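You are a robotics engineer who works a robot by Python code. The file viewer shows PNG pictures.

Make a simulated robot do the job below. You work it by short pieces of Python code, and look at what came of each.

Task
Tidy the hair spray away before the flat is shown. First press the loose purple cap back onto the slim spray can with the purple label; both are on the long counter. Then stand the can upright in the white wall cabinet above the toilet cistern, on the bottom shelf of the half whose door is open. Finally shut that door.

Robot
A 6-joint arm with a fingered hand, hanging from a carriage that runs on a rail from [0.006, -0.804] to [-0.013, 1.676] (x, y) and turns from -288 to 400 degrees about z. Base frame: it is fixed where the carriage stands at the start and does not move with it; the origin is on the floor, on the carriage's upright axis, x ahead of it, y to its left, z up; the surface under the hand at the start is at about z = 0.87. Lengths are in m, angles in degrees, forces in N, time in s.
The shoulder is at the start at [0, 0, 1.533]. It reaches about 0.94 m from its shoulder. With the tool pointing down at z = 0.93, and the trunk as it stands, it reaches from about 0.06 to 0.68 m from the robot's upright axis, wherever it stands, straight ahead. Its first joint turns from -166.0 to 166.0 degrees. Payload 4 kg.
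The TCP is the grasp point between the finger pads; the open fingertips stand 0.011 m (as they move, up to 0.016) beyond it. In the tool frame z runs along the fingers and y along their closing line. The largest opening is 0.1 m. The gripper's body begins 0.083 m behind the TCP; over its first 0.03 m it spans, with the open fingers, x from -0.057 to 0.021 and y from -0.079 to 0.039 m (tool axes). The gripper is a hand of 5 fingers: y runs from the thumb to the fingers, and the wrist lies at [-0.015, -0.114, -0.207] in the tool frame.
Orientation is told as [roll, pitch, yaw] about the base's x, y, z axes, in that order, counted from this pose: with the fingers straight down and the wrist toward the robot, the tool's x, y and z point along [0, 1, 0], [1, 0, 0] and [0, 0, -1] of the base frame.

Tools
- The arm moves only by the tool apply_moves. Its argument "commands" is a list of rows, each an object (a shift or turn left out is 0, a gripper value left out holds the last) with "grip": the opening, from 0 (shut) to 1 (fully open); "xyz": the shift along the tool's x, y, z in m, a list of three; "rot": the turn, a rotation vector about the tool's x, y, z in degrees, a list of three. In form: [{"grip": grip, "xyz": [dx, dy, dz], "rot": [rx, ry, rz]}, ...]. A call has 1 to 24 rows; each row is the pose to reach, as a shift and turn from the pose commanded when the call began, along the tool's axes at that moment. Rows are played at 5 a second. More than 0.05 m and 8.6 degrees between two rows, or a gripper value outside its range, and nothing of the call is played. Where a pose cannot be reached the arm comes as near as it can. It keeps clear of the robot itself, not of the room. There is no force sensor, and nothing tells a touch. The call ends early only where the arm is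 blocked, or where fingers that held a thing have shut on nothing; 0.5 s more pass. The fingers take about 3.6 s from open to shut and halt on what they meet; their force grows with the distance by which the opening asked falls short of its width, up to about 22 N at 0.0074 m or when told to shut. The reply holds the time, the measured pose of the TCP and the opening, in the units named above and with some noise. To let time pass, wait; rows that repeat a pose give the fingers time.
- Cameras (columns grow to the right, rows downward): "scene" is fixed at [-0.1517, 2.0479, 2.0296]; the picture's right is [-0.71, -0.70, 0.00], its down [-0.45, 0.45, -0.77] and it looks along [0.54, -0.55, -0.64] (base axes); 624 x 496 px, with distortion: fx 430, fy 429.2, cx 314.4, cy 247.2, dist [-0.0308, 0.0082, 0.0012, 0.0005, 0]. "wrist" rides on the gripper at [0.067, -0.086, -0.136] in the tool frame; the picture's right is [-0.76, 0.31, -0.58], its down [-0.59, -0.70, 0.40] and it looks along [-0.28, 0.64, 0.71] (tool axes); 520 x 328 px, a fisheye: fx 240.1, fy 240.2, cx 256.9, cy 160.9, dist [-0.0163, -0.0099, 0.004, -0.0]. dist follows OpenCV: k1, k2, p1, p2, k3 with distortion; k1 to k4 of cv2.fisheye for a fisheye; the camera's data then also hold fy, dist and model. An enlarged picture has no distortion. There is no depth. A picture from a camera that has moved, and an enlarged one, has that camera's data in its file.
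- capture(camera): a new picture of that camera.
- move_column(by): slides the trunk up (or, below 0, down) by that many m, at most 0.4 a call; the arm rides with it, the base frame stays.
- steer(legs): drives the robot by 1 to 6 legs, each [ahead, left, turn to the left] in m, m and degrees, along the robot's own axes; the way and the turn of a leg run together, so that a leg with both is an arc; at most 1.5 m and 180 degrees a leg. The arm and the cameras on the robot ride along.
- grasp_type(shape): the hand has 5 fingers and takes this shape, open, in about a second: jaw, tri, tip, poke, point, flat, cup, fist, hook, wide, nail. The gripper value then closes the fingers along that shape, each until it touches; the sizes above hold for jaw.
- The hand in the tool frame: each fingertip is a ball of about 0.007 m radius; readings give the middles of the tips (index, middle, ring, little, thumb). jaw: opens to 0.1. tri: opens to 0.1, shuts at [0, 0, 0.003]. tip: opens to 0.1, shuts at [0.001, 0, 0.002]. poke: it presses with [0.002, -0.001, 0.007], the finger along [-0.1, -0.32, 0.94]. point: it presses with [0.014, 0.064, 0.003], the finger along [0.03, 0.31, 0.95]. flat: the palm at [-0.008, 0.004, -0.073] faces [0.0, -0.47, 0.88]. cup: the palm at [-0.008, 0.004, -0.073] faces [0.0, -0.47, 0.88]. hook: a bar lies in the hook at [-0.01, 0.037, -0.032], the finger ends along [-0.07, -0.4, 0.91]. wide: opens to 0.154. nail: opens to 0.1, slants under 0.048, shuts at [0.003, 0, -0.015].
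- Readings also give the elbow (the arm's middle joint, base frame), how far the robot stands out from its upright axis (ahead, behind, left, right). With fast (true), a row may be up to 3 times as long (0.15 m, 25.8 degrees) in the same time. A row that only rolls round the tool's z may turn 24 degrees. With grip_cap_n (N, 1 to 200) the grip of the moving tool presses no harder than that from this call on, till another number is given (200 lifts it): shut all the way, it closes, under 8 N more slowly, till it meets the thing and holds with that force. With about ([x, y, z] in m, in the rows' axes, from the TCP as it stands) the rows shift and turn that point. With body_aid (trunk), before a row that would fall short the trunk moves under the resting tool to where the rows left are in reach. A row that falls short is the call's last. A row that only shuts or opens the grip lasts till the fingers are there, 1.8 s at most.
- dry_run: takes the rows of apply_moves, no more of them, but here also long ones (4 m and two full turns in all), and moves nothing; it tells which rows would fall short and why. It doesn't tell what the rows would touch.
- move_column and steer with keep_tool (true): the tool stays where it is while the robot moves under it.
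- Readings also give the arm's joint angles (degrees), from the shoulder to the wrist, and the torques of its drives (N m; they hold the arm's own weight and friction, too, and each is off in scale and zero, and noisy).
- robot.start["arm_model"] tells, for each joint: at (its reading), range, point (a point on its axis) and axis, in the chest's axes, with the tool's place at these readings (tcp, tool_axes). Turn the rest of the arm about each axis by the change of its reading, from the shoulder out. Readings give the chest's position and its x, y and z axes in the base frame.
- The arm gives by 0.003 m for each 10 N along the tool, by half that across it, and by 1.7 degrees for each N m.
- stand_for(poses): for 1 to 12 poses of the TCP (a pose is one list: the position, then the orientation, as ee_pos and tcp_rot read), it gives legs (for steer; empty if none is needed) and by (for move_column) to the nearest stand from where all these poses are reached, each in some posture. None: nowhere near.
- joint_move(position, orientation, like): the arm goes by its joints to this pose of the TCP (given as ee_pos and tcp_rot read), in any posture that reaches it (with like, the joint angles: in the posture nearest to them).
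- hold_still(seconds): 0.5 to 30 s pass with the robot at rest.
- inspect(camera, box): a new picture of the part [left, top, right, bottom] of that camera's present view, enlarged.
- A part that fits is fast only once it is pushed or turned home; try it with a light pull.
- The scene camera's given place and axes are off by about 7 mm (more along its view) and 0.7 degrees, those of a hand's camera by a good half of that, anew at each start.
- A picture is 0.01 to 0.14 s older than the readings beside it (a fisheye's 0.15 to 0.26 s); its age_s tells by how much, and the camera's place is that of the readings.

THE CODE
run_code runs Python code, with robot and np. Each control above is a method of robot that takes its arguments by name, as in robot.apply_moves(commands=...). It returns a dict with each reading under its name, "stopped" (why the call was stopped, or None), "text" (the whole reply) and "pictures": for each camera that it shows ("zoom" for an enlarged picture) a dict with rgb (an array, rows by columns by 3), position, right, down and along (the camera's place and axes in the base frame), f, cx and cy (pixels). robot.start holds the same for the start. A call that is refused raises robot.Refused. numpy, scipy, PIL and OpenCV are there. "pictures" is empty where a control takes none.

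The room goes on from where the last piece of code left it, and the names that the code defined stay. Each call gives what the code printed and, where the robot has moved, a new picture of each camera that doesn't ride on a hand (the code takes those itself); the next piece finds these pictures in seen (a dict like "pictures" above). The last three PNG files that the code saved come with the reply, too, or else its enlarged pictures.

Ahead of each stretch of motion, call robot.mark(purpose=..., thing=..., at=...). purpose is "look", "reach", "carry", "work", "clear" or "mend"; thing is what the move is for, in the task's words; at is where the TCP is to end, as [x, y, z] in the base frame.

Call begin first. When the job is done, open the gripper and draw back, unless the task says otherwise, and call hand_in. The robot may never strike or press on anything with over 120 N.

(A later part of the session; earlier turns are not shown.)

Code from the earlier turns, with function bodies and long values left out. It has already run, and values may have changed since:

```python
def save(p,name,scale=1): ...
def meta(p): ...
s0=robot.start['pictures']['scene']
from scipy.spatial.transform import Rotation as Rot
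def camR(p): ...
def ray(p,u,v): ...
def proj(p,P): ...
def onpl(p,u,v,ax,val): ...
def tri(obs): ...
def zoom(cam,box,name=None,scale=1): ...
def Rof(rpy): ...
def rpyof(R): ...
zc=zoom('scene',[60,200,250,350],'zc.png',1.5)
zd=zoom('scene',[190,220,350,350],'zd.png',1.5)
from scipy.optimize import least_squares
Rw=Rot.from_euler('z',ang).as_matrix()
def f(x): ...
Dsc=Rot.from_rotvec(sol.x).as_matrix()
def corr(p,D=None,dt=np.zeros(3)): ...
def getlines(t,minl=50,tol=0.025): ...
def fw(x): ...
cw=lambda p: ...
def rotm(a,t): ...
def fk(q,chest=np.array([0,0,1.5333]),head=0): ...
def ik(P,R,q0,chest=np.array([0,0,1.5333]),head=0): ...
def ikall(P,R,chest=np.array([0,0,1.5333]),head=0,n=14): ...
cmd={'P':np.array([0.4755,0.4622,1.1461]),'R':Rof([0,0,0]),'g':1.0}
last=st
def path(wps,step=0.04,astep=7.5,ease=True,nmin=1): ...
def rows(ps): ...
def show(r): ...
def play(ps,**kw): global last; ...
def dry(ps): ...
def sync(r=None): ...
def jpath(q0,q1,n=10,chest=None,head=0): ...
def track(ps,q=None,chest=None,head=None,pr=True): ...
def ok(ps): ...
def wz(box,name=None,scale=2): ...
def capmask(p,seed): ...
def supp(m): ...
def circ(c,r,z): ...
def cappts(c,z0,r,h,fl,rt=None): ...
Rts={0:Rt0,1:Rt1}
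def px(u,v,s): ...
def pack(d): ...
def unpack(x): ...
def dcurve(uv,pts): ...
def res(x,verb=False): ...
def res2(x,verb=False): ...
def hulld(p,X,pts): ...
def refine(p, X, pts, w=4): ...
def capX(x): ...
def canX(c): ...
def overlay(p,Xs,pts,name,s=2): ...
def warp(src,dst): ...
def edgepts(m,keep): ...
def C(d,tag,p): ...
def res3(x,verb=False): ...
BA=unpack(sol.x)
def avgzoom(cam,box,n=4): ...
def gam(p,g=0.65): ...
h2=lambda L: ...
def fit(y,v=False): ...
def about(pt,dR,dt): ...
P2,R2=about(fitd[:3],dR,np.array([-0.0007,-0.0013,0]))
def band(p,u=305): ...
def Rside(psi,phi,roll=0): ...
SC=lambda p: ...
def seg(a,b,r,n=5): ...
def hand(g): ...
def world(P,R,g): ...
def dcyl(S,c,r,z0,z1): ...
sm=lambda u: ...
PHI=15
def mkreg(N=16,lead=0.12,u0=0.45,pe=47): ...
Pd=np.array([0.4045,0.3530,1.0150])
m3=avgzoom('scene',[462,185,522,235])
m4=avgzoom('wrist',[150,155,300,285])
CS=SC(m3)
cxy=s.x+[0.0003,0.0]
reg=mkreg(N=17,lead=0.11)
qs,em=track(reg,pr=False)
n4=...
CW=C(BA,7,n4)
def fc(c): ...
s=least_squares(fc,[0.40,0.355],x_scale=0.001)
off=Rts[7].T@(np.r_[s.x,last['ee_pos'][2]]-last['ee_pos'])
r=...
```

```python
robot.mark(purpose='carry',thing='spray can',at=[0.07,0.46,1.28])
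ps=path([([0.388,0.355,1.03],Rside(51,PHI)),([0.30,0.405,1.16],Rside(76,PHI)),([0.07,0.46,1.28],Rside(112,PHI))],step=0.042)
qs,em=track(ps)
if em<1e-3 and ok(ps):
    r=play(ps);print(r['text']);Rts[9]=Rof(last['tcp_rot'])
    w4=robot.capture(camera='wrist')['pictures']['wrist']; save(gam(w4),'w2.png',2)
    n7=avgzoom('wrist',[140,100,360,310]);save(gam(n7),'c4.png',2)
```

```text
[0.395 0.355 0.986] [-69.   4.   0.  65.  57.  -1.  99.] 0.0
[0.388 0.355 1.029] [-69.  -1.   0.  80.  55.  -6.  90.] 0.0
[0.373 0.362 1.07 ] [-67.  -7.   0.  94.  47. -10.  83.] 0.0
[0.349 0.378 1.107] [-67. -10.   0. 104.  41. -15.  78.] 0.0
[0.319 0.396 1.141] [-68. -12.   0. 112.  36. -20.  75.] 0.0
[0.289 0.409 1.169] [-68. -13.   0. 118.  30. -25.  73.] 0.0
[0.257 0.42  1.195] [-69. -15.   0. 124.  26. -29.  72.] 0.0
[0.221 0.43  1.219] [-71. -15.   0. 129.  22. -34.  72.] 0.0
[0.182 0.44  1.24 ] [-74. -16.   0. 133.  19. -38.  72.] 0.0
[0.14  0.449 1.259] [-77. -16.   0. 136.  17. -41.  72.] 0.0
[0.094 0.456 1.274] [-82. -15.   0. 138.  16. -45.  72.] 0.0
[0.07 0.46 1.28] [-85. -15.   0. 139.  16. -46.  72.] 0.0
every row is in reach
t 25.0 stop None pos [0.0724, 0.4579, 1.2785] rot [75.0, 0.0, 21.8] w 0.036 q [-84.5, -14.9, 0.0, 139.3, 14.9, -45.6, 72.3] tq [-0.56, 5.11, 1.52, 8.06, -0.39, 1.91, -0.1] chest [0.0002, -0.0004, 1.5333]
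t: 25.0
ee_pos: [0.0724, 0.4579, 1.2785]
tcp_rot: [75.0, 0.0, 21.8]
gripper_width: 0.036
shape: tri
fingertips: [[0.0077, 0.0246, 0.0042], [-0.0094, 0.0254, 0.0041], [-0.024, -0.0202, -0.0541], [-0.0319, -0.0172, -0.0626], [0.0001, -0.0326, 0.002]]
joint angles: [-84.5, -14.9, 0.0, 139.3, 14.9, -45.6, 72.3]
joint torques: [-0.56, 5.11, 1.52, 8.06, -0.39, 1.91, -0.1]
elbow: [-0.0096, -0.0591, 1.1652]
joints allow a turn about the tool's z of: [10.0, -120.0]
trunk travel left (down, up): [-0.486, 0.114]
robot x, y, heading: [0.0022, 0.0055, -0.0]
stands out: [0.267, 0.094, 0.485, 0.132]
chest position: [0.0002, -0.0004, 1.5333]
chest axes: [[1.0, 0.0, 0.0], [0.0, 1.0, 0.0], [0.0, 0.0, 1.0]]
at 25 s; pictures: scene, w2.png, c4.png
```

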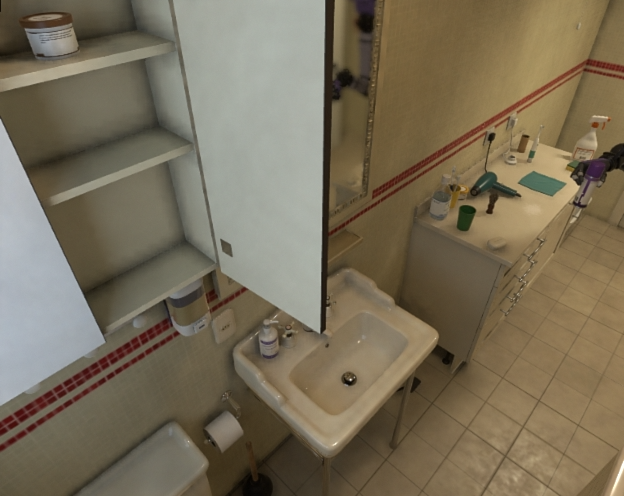

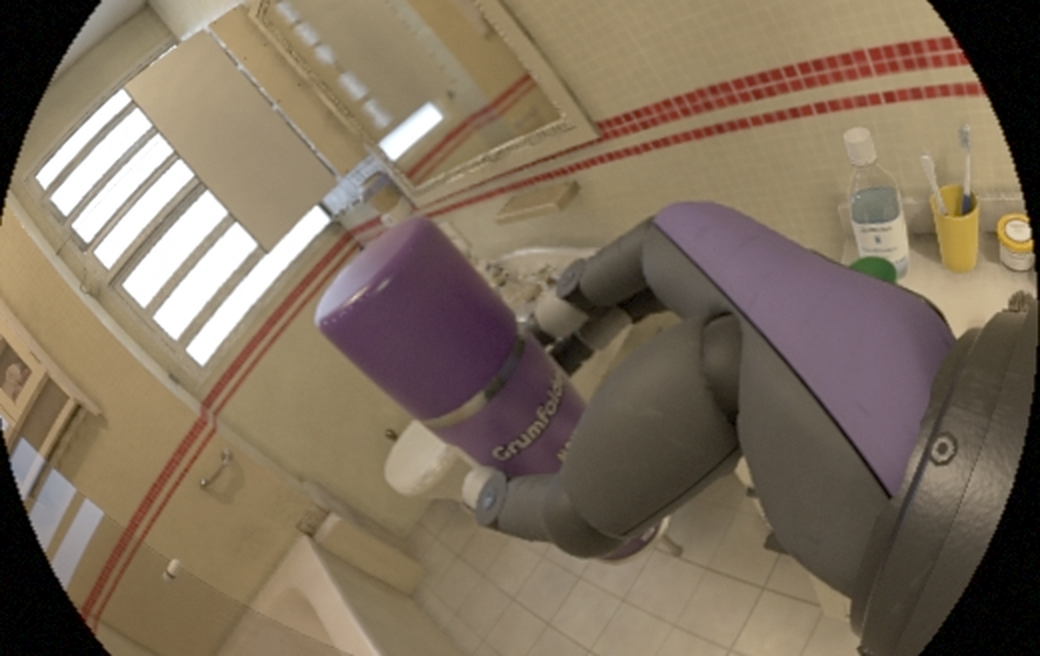

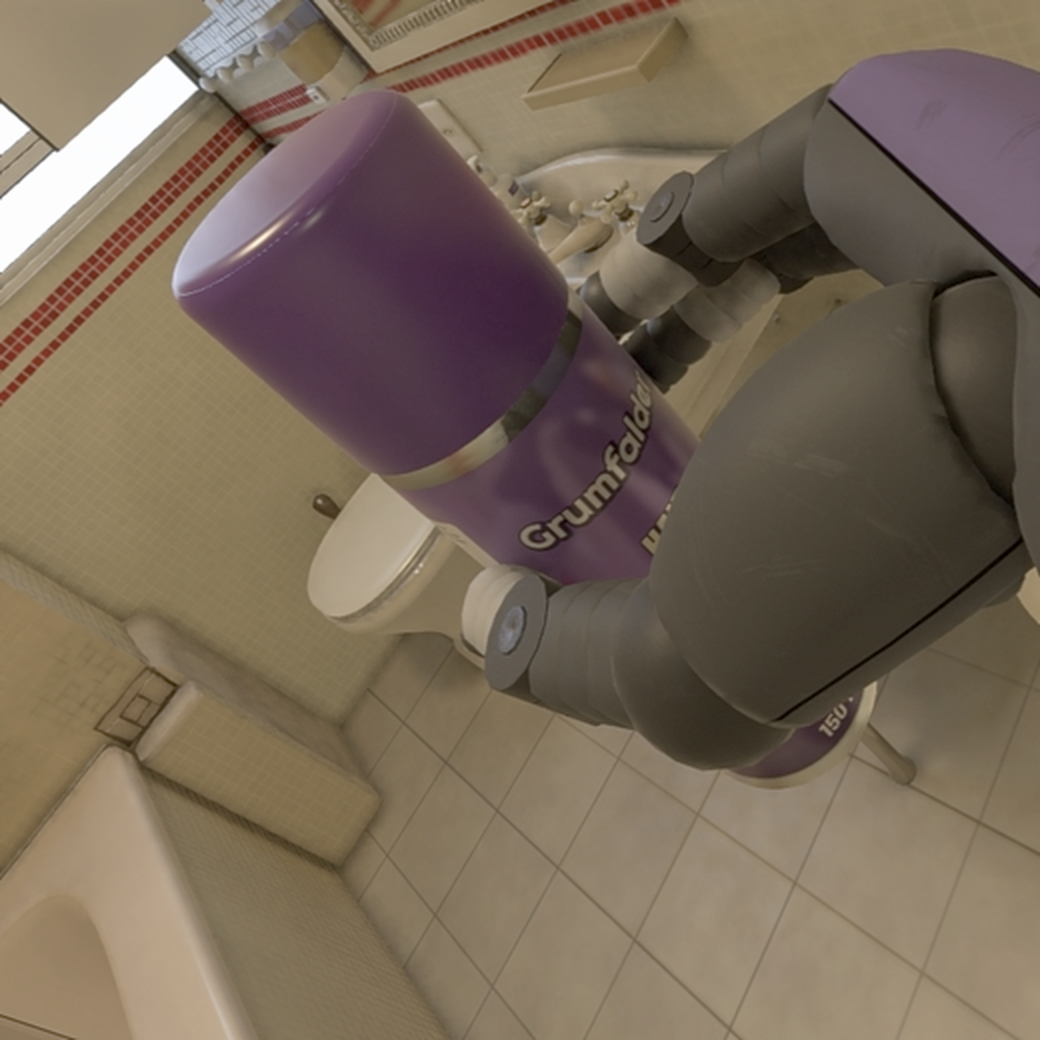

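```python
W4=C(BA,9,w4);N7=C(BA,9,n7)
print('far wall floor',onpl(N7,341/2,726/2,2,0),onpl(N7,400/2,640/2,2,0),'step',onpl(N7,381/2,803/2,2,0),onpl(N7,338/2,868/2,2,0))
p1=avgzoom('wrist',[50,0,200,140]);save(gam(p1,0.8),'p1.png',2)
p2=avgzoom('scene',[320,0,420,110]);save(gam(p2),'p2.png',1.5)
p3=avgzoom('scene',[520,60,624,230]);save(gam(p3),'p3.png',1.5)
```

```text
far wall floor [-0.2821  2.3241  0.    ] [-0.0493  2.3305  0.    ] step [-0.32    2.0334  0.    ] [-0.4618  2.0327  0.    ]
at 25 s; pictures: p1.png, p2.png, p3.png
```

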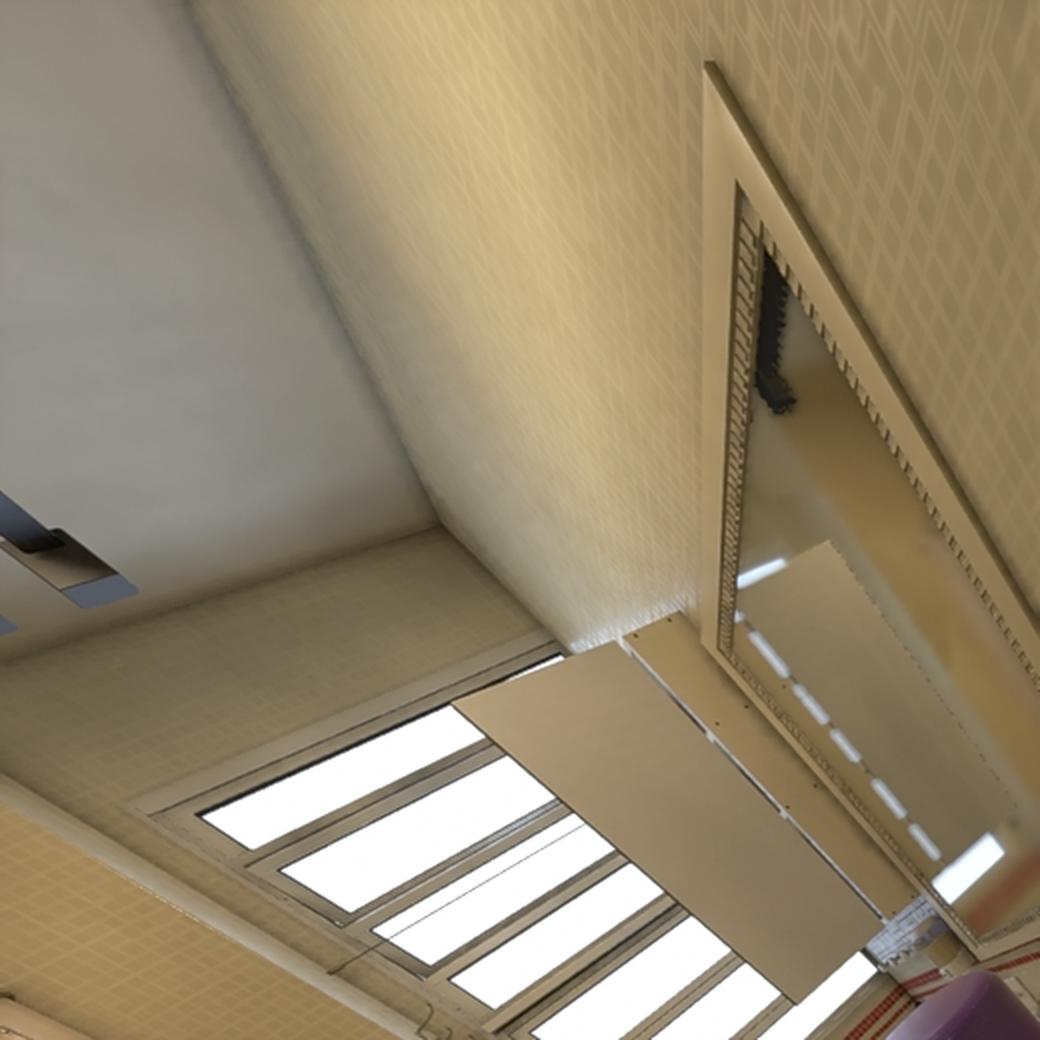

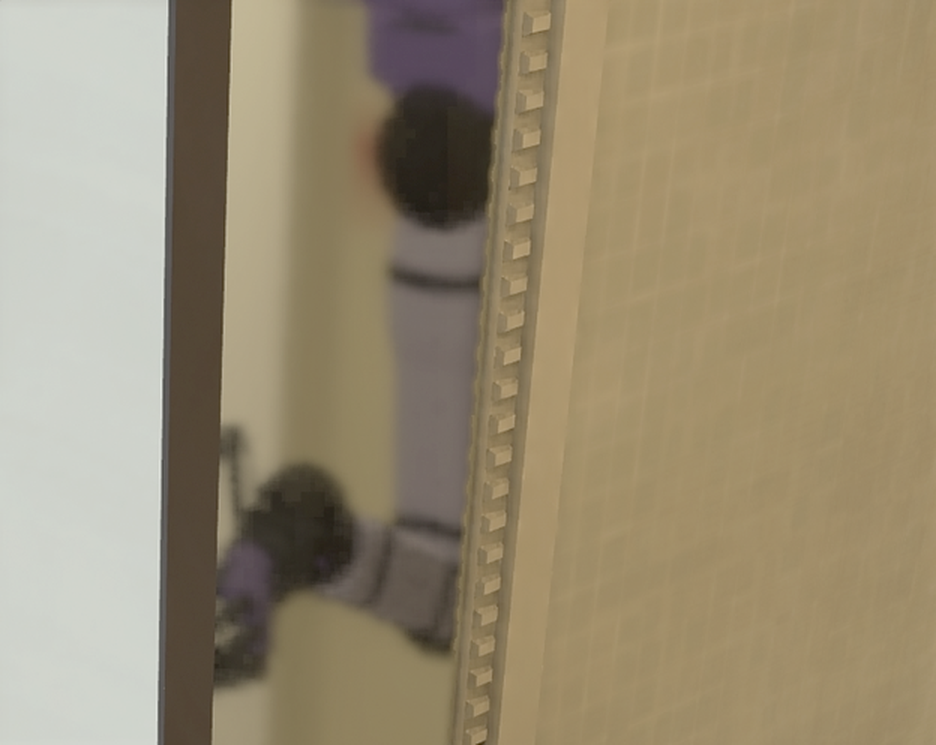

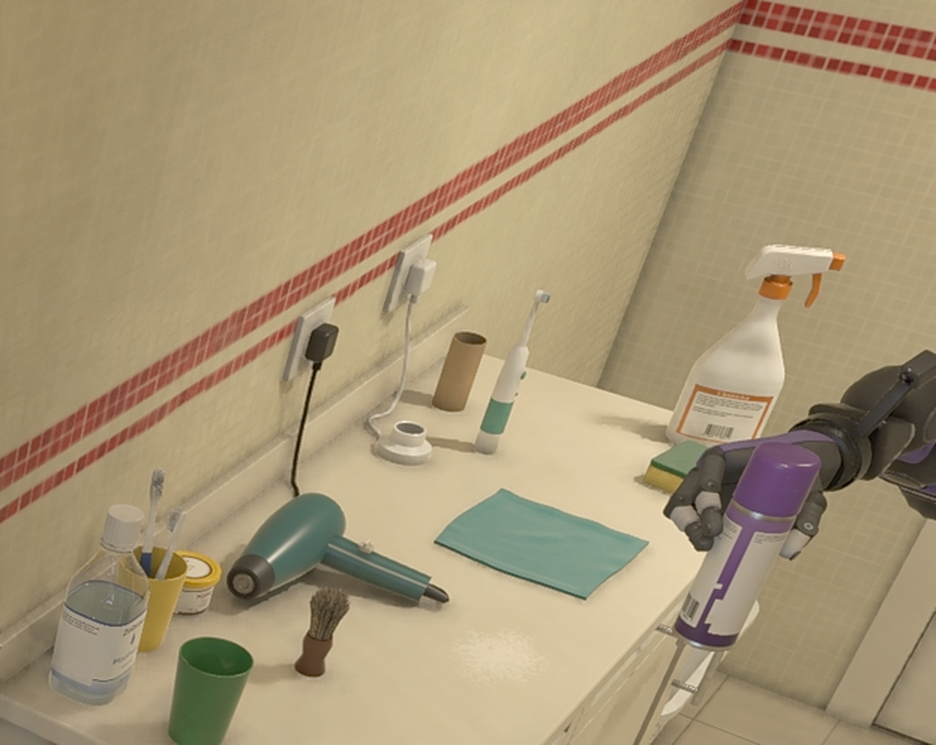

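```python
P1c=C(BA,9,p1)
X,e=tri([(SC(zd),787/1.5,627/1.5),(P1c,796/2,1004/2)]);print('door tip outer bottom',X,e)
print('top tip',onpl(P1c,452/2,702/2,1,X[1]),'hinge bottom',onpl(P1c,884/2,925/2,1,X[1]+0.027))
robot.mark(purpose='carry',thing='spray can',at=[0.063,1.71,1.279])
r=robot.steer(legs=[[-0.0096,1.25,0]]);last=r;print(r['text'])
s5=robot.capture(camera='scene')['pictures']['scene'];save(gam(s5,0.8),'s0.png',2)
```

```text
door tip outer bottom [0.2193 1.6295 1.3635] [np.float64(0.0070382757967519), np.float64(0.007038275796751862)]
top tip [0.2157 1.6295 2.0265] hinge bottom [0.5031 1.6565 1.3602]
t: 31.2
ee_pos: [0.0666, 1.6792, 1.2789]
tcp_rot: [75.0, 0.0, 21.6]
gripper_width: 0.0362
shape: tri
fingertips: [[0.0096, 0.024, 0.0048], [-0.0084, 0.0251, 0.0042], [-0.0231, -0.0185, -0.0545], [-0.0319, -0.0172, -0.0626], [0.0008, -0.0321, 0.0024]]
joint angles: [-84.1, -14.9, 0.0, 139.2, 14.2, -45.6, 72.7]
joint torques: [0.98, 3.9, 1.21, 8.25, -0.38, 2.08, -0.21]
elbow: [-0.0157, 1.161, 1.1655]
trunk travel left (down, up): [-0.486, 0.114]
robot x, y, heading: [-0.0079, 1.221, -0.5]
stands out: [0.267, 0.094, 0.485, 0.133]
chest position: [-0.0106, 1.221, 1.5334]
chest axes: [[1.0, -0.0059, 0.0], [0.0059, 1.0, -0.0001], [0.0, 0.0001, 1.0]]
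at 31 s; pictures: scene, s0.png
```

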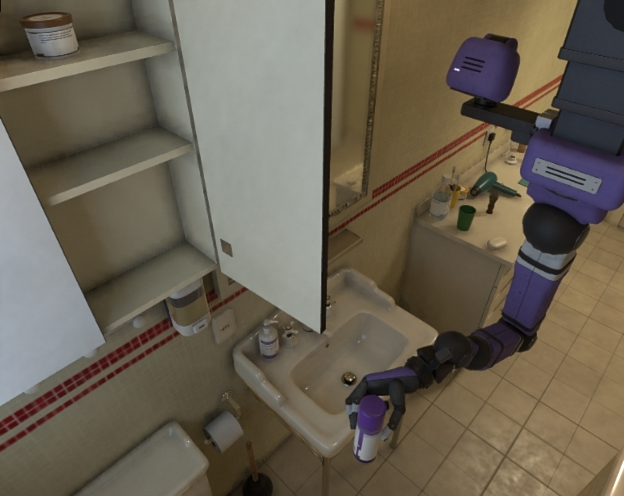

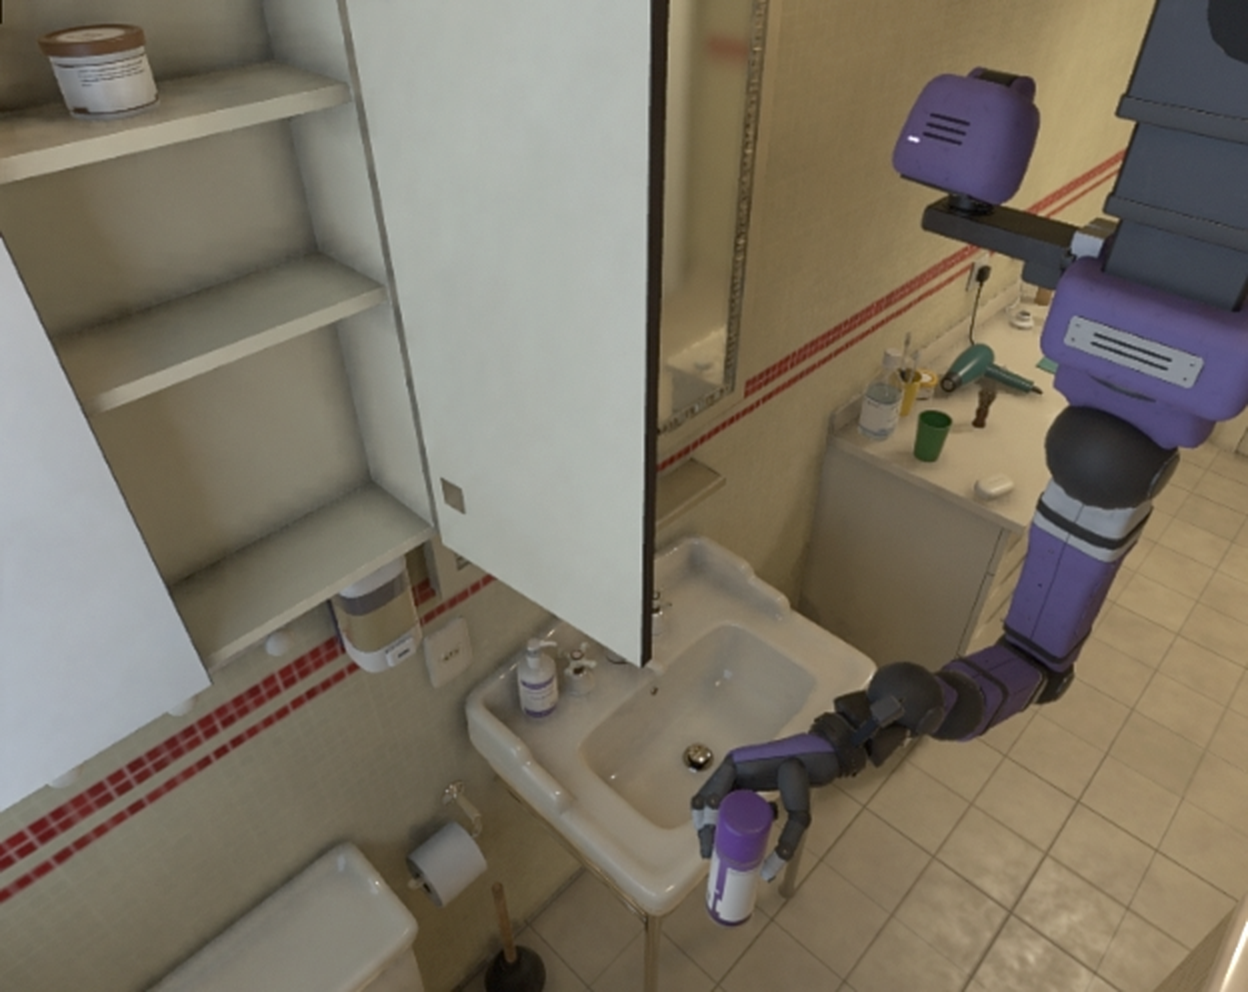

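```python
Rts[10]=Rof(last['tcp_rot']);r10=last
w5=robot.capture(camera='wrist')['pictures']['wrist']; save(gam(w5,0.8),'w2.png',2)
q1=avgzoom('wrist',[150,0,400,130]);save(gam(q1,0.8),'p1.png',2)
q2=avgzoom('scene',[330,355,450,470]);save(gam(q2,0.8),'p2.png',2)
```

```text
at 31 s; pictures: w2.png, p1.png, p2.png
```

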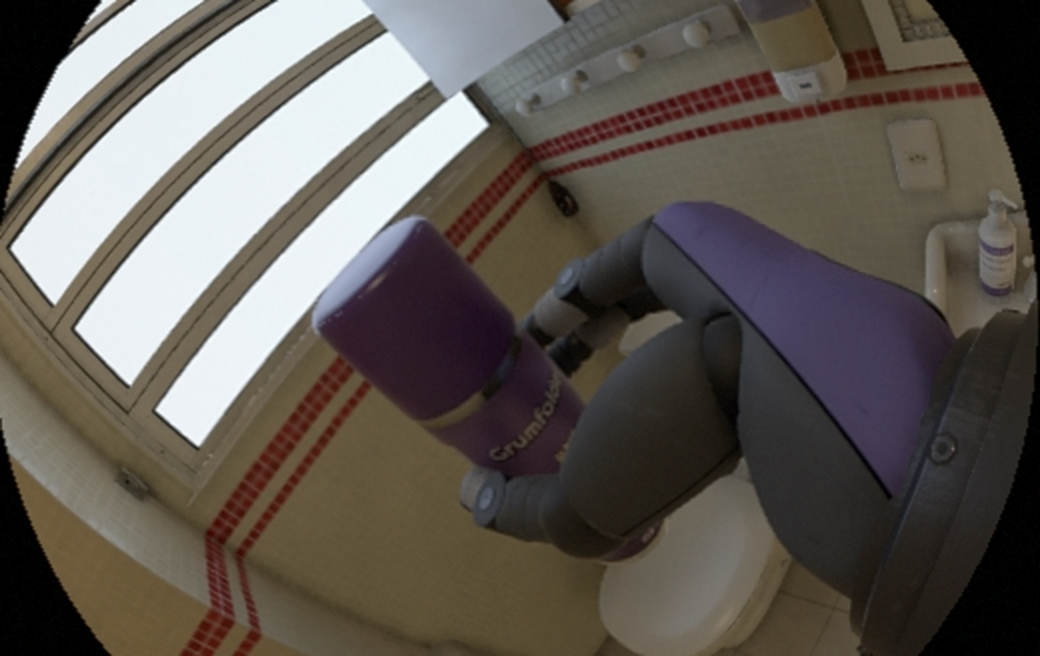

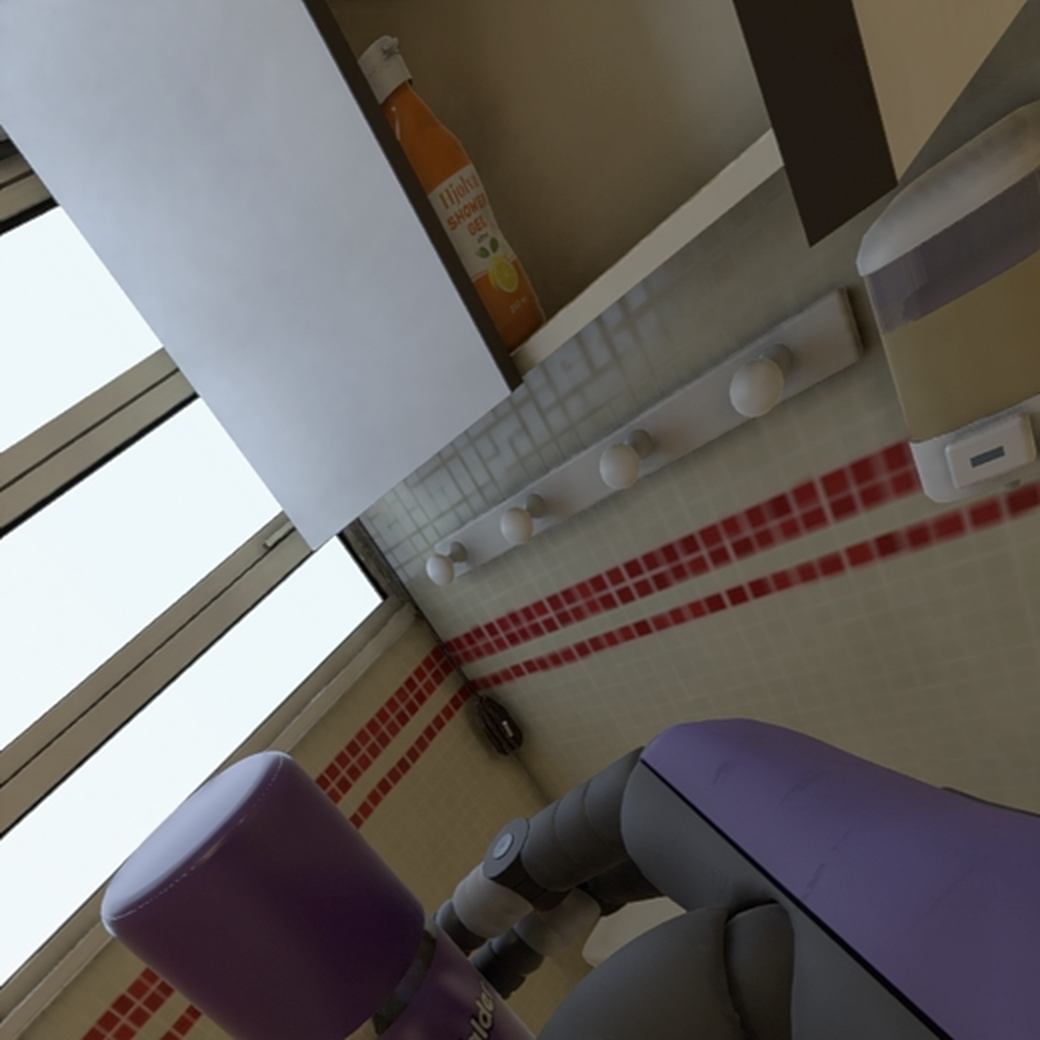

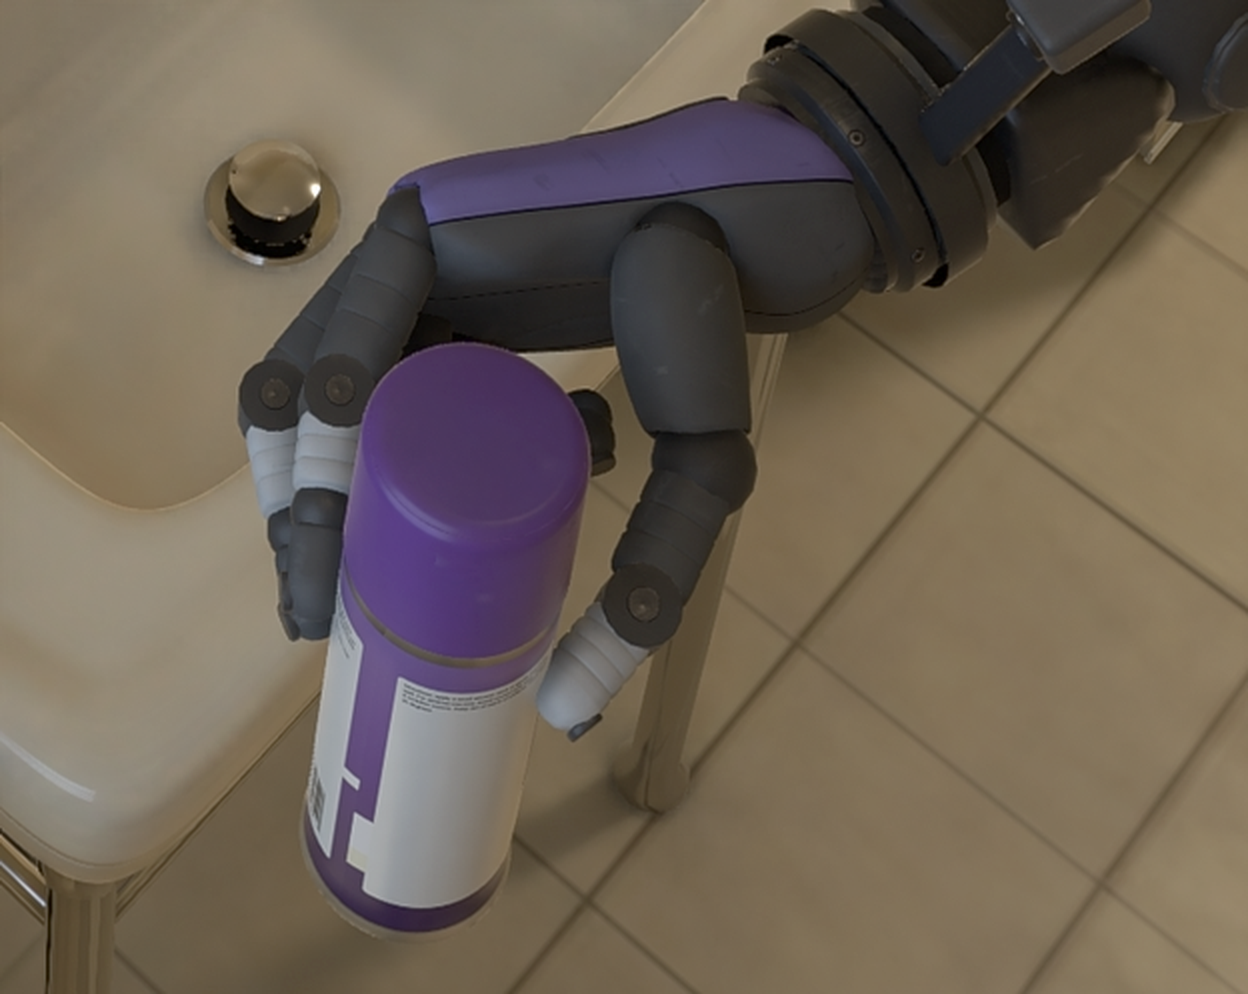

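```python
Q1=C(BA,10,q1)
SC0=lambda p:corr(p,Dsc,np.array([0.0048,0,0.0035]))
tips10=np.array(last['ee_pos'])+np.array(last['fingertips'])@Rts[10].T
for S_ in (SC,SC0):
    print('tips',(proj(S_(q2),tips10)*2)[[0,4]].ravel(),'obs 315 612 567 700')
    print('tip in',tri([(S_(zd),756/1.5,653/1.5),(Q1,810/2,246/2)]))
    print('tip out',tri([(S_(zd),787/1.5,627/1.5),(Q1,897/2,186/2)]))
    print('closed corner',tri([(S_(zc),227/1.5,701/1.5),(Q1,511/2,393/2)]))
    print('knob',tri([(S_(zc),397/1.5,596/1.5),(Q1,756/2,388/2)]))
    print('disp',tri([(S_(zc),701/1.5,623/1.5),(Q1,987/2,457/2)]))
print('gel edge',onpl(Q1,541/2,305/2,0,0.6),onpl(Q1,541/2,305/2,0,0.56),onpl(Q1,541/2,305/2,0,0.64),'closed far',onpl(Q1,314/2,551/2,0,0.515))
S5=SC(s5)
for n,(u,v) in dict(front=(893,160),top=(985,70),back=(1037,120),boom=(925,220),chestL=(1043,340)).items(): print(n,onpl(S5,u/2,v/2,1,1.221),onpl(S5,u/2,v/2,1,1.27))
```

```text
tips [328.1277 546.1477 582.1503 641.5718] obs 315 612 567 700
tip in (array([0.2363, 1.6313, 1.3514]), [np.float64(0.003407496068698478), np.float64(0.0034074960686985415)])
tip out (array([0.2365, 1.6147, 1.3513]), [np.float64(0.0035391579597737624), np.float64(0.0035391579597739164)])
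closed corner (array([0.5288, 1.9454, 1.3509]), [np.float64(0.003002334385181774), np.float64(0.0030023343851814234)])
knob (array([0.6322, 1.8432, 1.2491]), [np.float64(0.002958915640827729), np.float64(0.0029589156408284002)])
disp (array([0.5881, 1.7138, 1.1567]), [np.float64(0.00302656648433933), np.float64(0.003026566484339018)])
tips [335.5129 543.0457 588.5854 638.2123] obs 315 612 567 700
tip in (array([0.2379, 1.6322, 1.351 ]), [np.float64(0.003758641585033324), np.float64(0.003758641585033227)])
tip out (array([0.2381, 1.6155, 1.3508]), [np.float64(0.00392185233936373), np.float64(0.0039218523393639146)])
closed corner (array([0.5308, 1.9474, 1.3506]), [np.float64(0.0033727307188108724), np.float64(0.0033727307188107583)])
knob (array([0.6344, 1.8447, 1.2482]), [np.float64(0.00354459198738122), np.float64(0.003544591987381597)])
disp (array([0.5901, 1.715 , 1.1554]), [np.float64(0.003679406899352948), np.float64(0.003679406899352756)])
gel edge [0.6    1.9407 1.3824] [0.56   1.9132 1.3821] [0.64   1.9682 1.3827] closed far [0.515  2.2305 1.3526]
front [0.2784 1.221  1.7499] [0.253  1.27   1.7666]
top [0.2047 1.221  1.8471] [0.1837 1.27   1.8579]
back [0.1469 1.221  1.815 ] [0.1293 1.27   1.8278]
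boom [0.2307 1.221  1.7001] [0.2082 1.27   1.7197]
chestL [0.0822 1.221  1.6191] [0.0684 1.27   1.6435]
at 31 s; pictures: none, as the robot has not moved
```

```python
def shifted(p,r,o):
    c=np.array(r['chest position']);D=Rot.from_euler('z',o[3]).as_matrix();q=corr(p,D);q['position']=c+D@(p['position']-c)+o[:3];return q
def shiftP(P,r,o):
    c=np.array(r['chest position']);return c+(np.array(P)-c)@Rot.from_euler('z',o[3]).as_matrix().T+o[:3]
L10=getlines(Q1)+getlines(C(BA,10,avgzoom('wrist',[0,40,180,328],1)))+getlines(C(BA,10,avgzoom('wrist',[280,0,520,150],1)))
s_=least_squares(lambda x:np.array([(Rot.from_rotvec(x).as_matrix()@n)@Rw[:,k]*l for n,l,k in L10]),np.zeros(3),loss='cauchy',f_scale=0.3);print(len(L10),np.degrees(s_.x))
pairs=dict(tin=((zd,756/1.5,653/1.5),(810,246)),tout=((zd,787/1.5,627/1.5),(897,186)),closed=((zc,227/1.5,701/1.5),(511,393)),knob=((zc,397/1.5,596/1.5),(756,388)),disp=((zc,701/1.5,623/1.5),(987,457)))
def fo(y,v=False):
    o=y[:4];Sx=lambda p:corr(p,Dsc,y[4:7]);Qs=shifted(Q1,r10,o);out=[]
    for k,((p,u,v_),(a,b)) in pairs.items():
        o1,d1=ray(Sx(p),u,v_);o2,d2=ray(Qs,a/2,b/2);n=np.cross(d1,d2);out.append(n@(o1-o2)/np.linalg.norm(n)/0.001)
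        if v: print(k,tri([(Sx(p),u,v_),(Qs,a/2,b/2)])[0])
    t=((proj(Sx(q2),shiftP(tips10,r10,o))*2)[[0,4]].ravel()-[315,612,567,700])/6
    return np.r_[out,t,o[0]/0.003,o[2]/0.0015,(o[3]-s_.x[2])/0.002,(y[4:7]-[0.004,0,0.003])/0.003]
s=least_squares(fo,np.zeros(7),x_scale=0.001);print(s.x,fo(s.x,True).round(1));o10=s.x[:4].copy();spos=s.x[4:].copy()
SX=lambda p:corr(p,Dsc,spos)
```

```text
107 [ 0.0636 -0.0089  0.05  ]
tin [0.2327 1.6426 1.3553]
tout [0.2332 1.6263 1.3551]
closed [0.5206 1.9514 1.3546]
knob [0.6224 1.8507 1.2541]
disp [0.5787 1.7234 1.163 ]
[-0.004   0.0154  0.0012 -0.0023  0.008   0.     -0.0018] [ 1.   0.7  0.9  0.6  0.6 -0.3 -3.   0.7 -1.3 -1.3  0.8 -1.6  1.3  0.
 -1.6]
at 31 s; pictures: 197_zoom.png, 198_zoom.png
```

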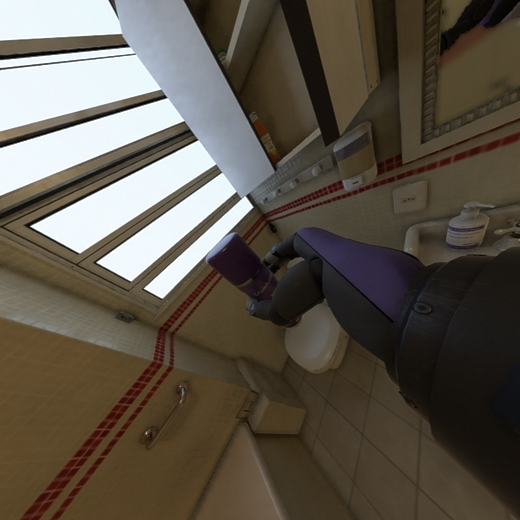

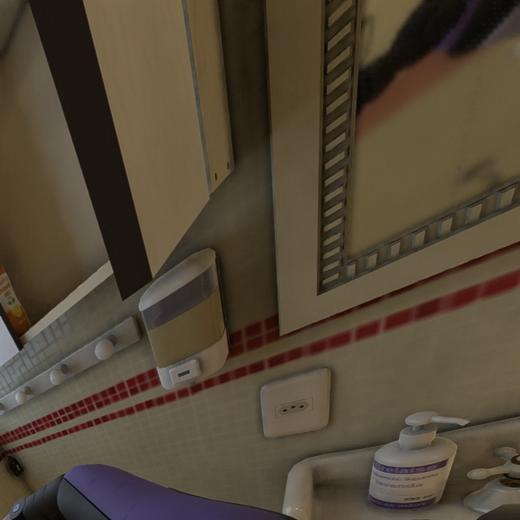

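```python
def armS(q,chest,head,g,can=True):
    P,R,J=fk(q,chest,head)
    S=seg(J[1],J[2],0.055,10)+seg(J[2],J[3],0.05,8)+seg(J[3],J[4],0.046,3)+seg(J[4],J[5],0.044,3)
    S=np.vstack([np.array(S),world(P,R,g)])
    if can: S=np.vstack([S,seg(P+[0,0,-0.075],P+[0,0,0.055],0.028,8)])
    return S
def bodyS(chest,head):
    R=Rot.from_euler('z',head,degrees=True).as_matrix()
    pts=[[x,y,0.25] for x in np.linspace(0.13,0.267,5) for y in np.linspace(-0.09,0.09,5)]+[[x,y,0.12] for x in(-0.095,0,0.095) for y in(-0.1,0,0.1)]
    return np.c_[np.array(pts)@R.T+chest,np.zeros(len(pts))]
def dbox(S,lo,hi,R=np.eye(3),o=np.zeros(3)):
    X=(S[:,:3]-o)@R;d=np.maximum(np.array(lo)-X,X-np.array(hi));return (np.linalg.norm(np.maximum(d,0),axis=1)+np.minimum(d.max(1),0)-S[:,3]).min()
HG=np.array([0.528,1.661,0])
def ddoor(S,a=95.3): return dbox(S,[-0.009,0,1.355],[0.009,0.297,2.03],Rot.from_euler('z',a,degrees=True).as_matrix(),HG)
q=np.array(last['joint angles'])
for y1,t1,t2 in ((1.40,-12,-55),(1.40,-15,-55),(1.456,-27.5,-55),(1.38,-12,-58)):
    print(y1,t1,t2)
    for y in np.linspace(1.236,1.676,12):
        th=np.interp(y,[1.236,y1,1.676],[-0.4,t1,t2]);c=np.array([-0.0077*y,y,1.533])
        print('   %.3f %.0f arm %.3f body %.3f'%(y,th,ddoor(armS(q,c,th,0.45)),ddoor(bodyS(c,th))),end=';')
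    print()
```

```text
1.4 -12 -55
   1.236 -0 arm 0.112 body 0.300;   1.276 -3 arm 0.096 body 0.272;   1.316 -6 arm 0.090 body 0.243;   1.356 -9 arm 0.095 body 0.213;   1.396 -12 arm 0.092 body 0.183;   1.436 -18 arm 0.077 body 0.164;   1.476 -24 arm 0.069 body 0.145;   1.516 -30 arm 0.065 body 0.127;   1.556 -36 arm 0.064 body 0.111;   1.596 -43 arm 0.070 body 0.097;   1.636 -49 arm 0.080 body 0.087;   1.676 -55 arm 0.093 body 0.083;
1.4 -15 -55
   1.236 -0 arm 0.112 body 0.300;   1.276 -4 arm 0.092 body 0.275;   1.316 -8 arm 0.081 body 0.248;   1.356 -11 arm 0.082 body 0.221;   1.396 -15 arm 0.078 body 0.193;   1.436 -20 arm 0.065 body 0.171;   1.476 -26 arm 0.059 body 0.151;   1.516 -32 arm 0.058 body 0.132;   1.556 -38 arm 0.059 body 0.115;   1.596 -43 arm 0.066 body 0.100;   1.636 -49 arm 0.078 body 0.089;   1.676 -55 arm 0.093 body 0.083;
1.456 -27.5 -55
   1.236 -0 arm 0.112 body 0.300;   1.276 -5 arm 0.083 body 0.280;   1.316 -10 arm 0.065 body 0.257;   1.356 -15 arm 0.059 body 0.233;   1.396 -20 arm 0.055 body 0.206;   1.436 -25 arm 0.044 body 0.180;   1.476 -30 arm 0.044 body 0.157;   1.516 -35 arm 0.045 body 0.136;   1.556 -40 arm 0.050 body 0.120;   1.596 -45 arm 0.060 body 0.104;   1.636 -50 arm 0.075 body 0.091;   1.676 -55 arm 0.093 body 0.083;
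1.38 -12 -58
   1.236 -0 arm 0.112 body 0.300;   1.276 -4 arm 0.094 body 0.274;   1.316 -7 arm 0.085 body 0.245;   1.356 -10 arm 0.088 body 0.217;   1.396 -14 arm 0.079 body 0.193;   1.436 -21 arm 0.063 body 0.173;   1.476 -27 arm 0.056 body 0.154;   1.516 -33 arm 0.052 body 0.135;   1.556 -39 arm 0.052 body 0.120;   1.596 -46 arm 0.058 body 0.106;   1.636 -52 arm 0.068 body 0.096;   1.676 -58 arm 0.081 body 0.092;
at 31 s; pictures: none, as the robot has not moved
```

```python
def leg(dist,turn):
    h=last['robot x, y, heading'][2];a=np.radians(90.44-(h+turn/4))
    return [round(dist*np.cos(a),4),round(dist*np.sin(a),4),turn]
robot.mark(purpose='carry',thing='spray can',at=[0.40,1.88,1.279])
r=robot.steer(legs=[leg(0.226,-18.5)]);last=r;print(r['text'])
```

```text
t: 33.0
ee_pos: [0.2045, 1.8528, 1.2779]
tcp_rot: [75.0, 0.0, 3.2]
gripper_width: 0.0362
shape: tri
fingertips: [[0.0096, 0.024, 0.0048], [-0.0084, 0.0251, 0.0042], [-0.0231, -0.0185, -0.0545], [-0.0319, -0.0172, -0.0626], [0.0008, -0.0321, 0.0024]]
joint angles: [-84.1, -14.9, 0.0, 139.2, 14.2, -45.6, 72.7]
joint torques: [0.82, 4.55, 1.09, 8.53, -0.42, 2.06, -0.13]
elbow: [-0.036, 1.3878, 1.1656]
trunk travel left (down, up): [-0.486, 0.114]
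robot x, y, heading: [-0.0129, 1.4406, -18.6]
stands out: [0.267, 0.094, 0.485, 0.133]
chest position: [-0.0115, 1.442, 1.5323]
chest axes: [[0.9472, -0.3207, 0.0], [0.3207, 0.9472, -0.0001], [0.0, 0.0001, 1.0]]
at 33 s; pictures: scene
```

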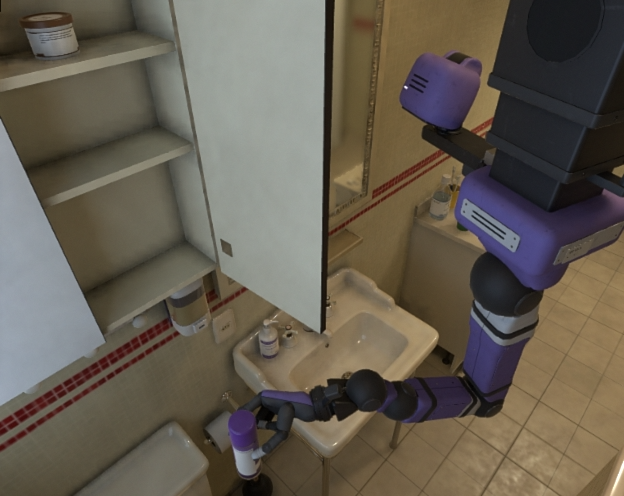

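```python
r=robot.steer(legs=[leg(0.215,-35)]);last=r;print(r['text']);r11=r;Rts[11]=Rof(r['tcp_rot'])
w6=robot.capture(camera='wrist')['pictures']['wrist']; save(gam(w6,0.8),'w2.png',2)
uv=proj(SX(s0),r['ee_pos'])[0];print(uv)
u1=avgzoom('wrist',[60,0,300,150]);save(gam(u1,0.8),'p1.png',2)
u2=avgzoom('scene',[int(uv[0]-55),int(uv[1]-50),int(uv[0]+65),int(uv[1]+45)]);save(gam(u2,0.8),'p2.png',2)
```

```text
t: 35.3
ee_pos: [0.4007, 1.8654, 1.2791]
tcp_rot: [75.0, 0.0, -31.7]
gripper_width: 0.0362
shape: tri
fingertips: [[0.0096, 0.024, 0.0048], [-0.0084, 0.0251, 0.0042], [-0.0231, -0.0185, -0.0545], [-0.0319, -0.0172, -0.0626], [0.0003, -0.0324, 0.0041]]
joint angles: [-84.1, -14.9, 0.0, 139.2, 14.2, -45.6, 72.7]
joint torques: [0.59, 5.14, 0.44, 8.38, -0.44, 2.02, -0.12]
elbow: [-0.0644, 1.6242, 1.1648]
trunk travel left (down, up): [-0.486, 0.114]
robot x, y, heading: [-0.0119, 1.6491, -53.6]
stands out: [0.267, 0.094, 0.485, 0.133]
chest position: [-0.0122, 1.6516, 1.5332]
chest axes: [[0.5927, -0.8054, 0.0], [0.8054, 0.5927, -0.0001], [0.0001, 0.0, 1.0]]
[184.1215 374.9424]
at 35 s; pictures: scene, w2.png, p1.png, p2.png
```

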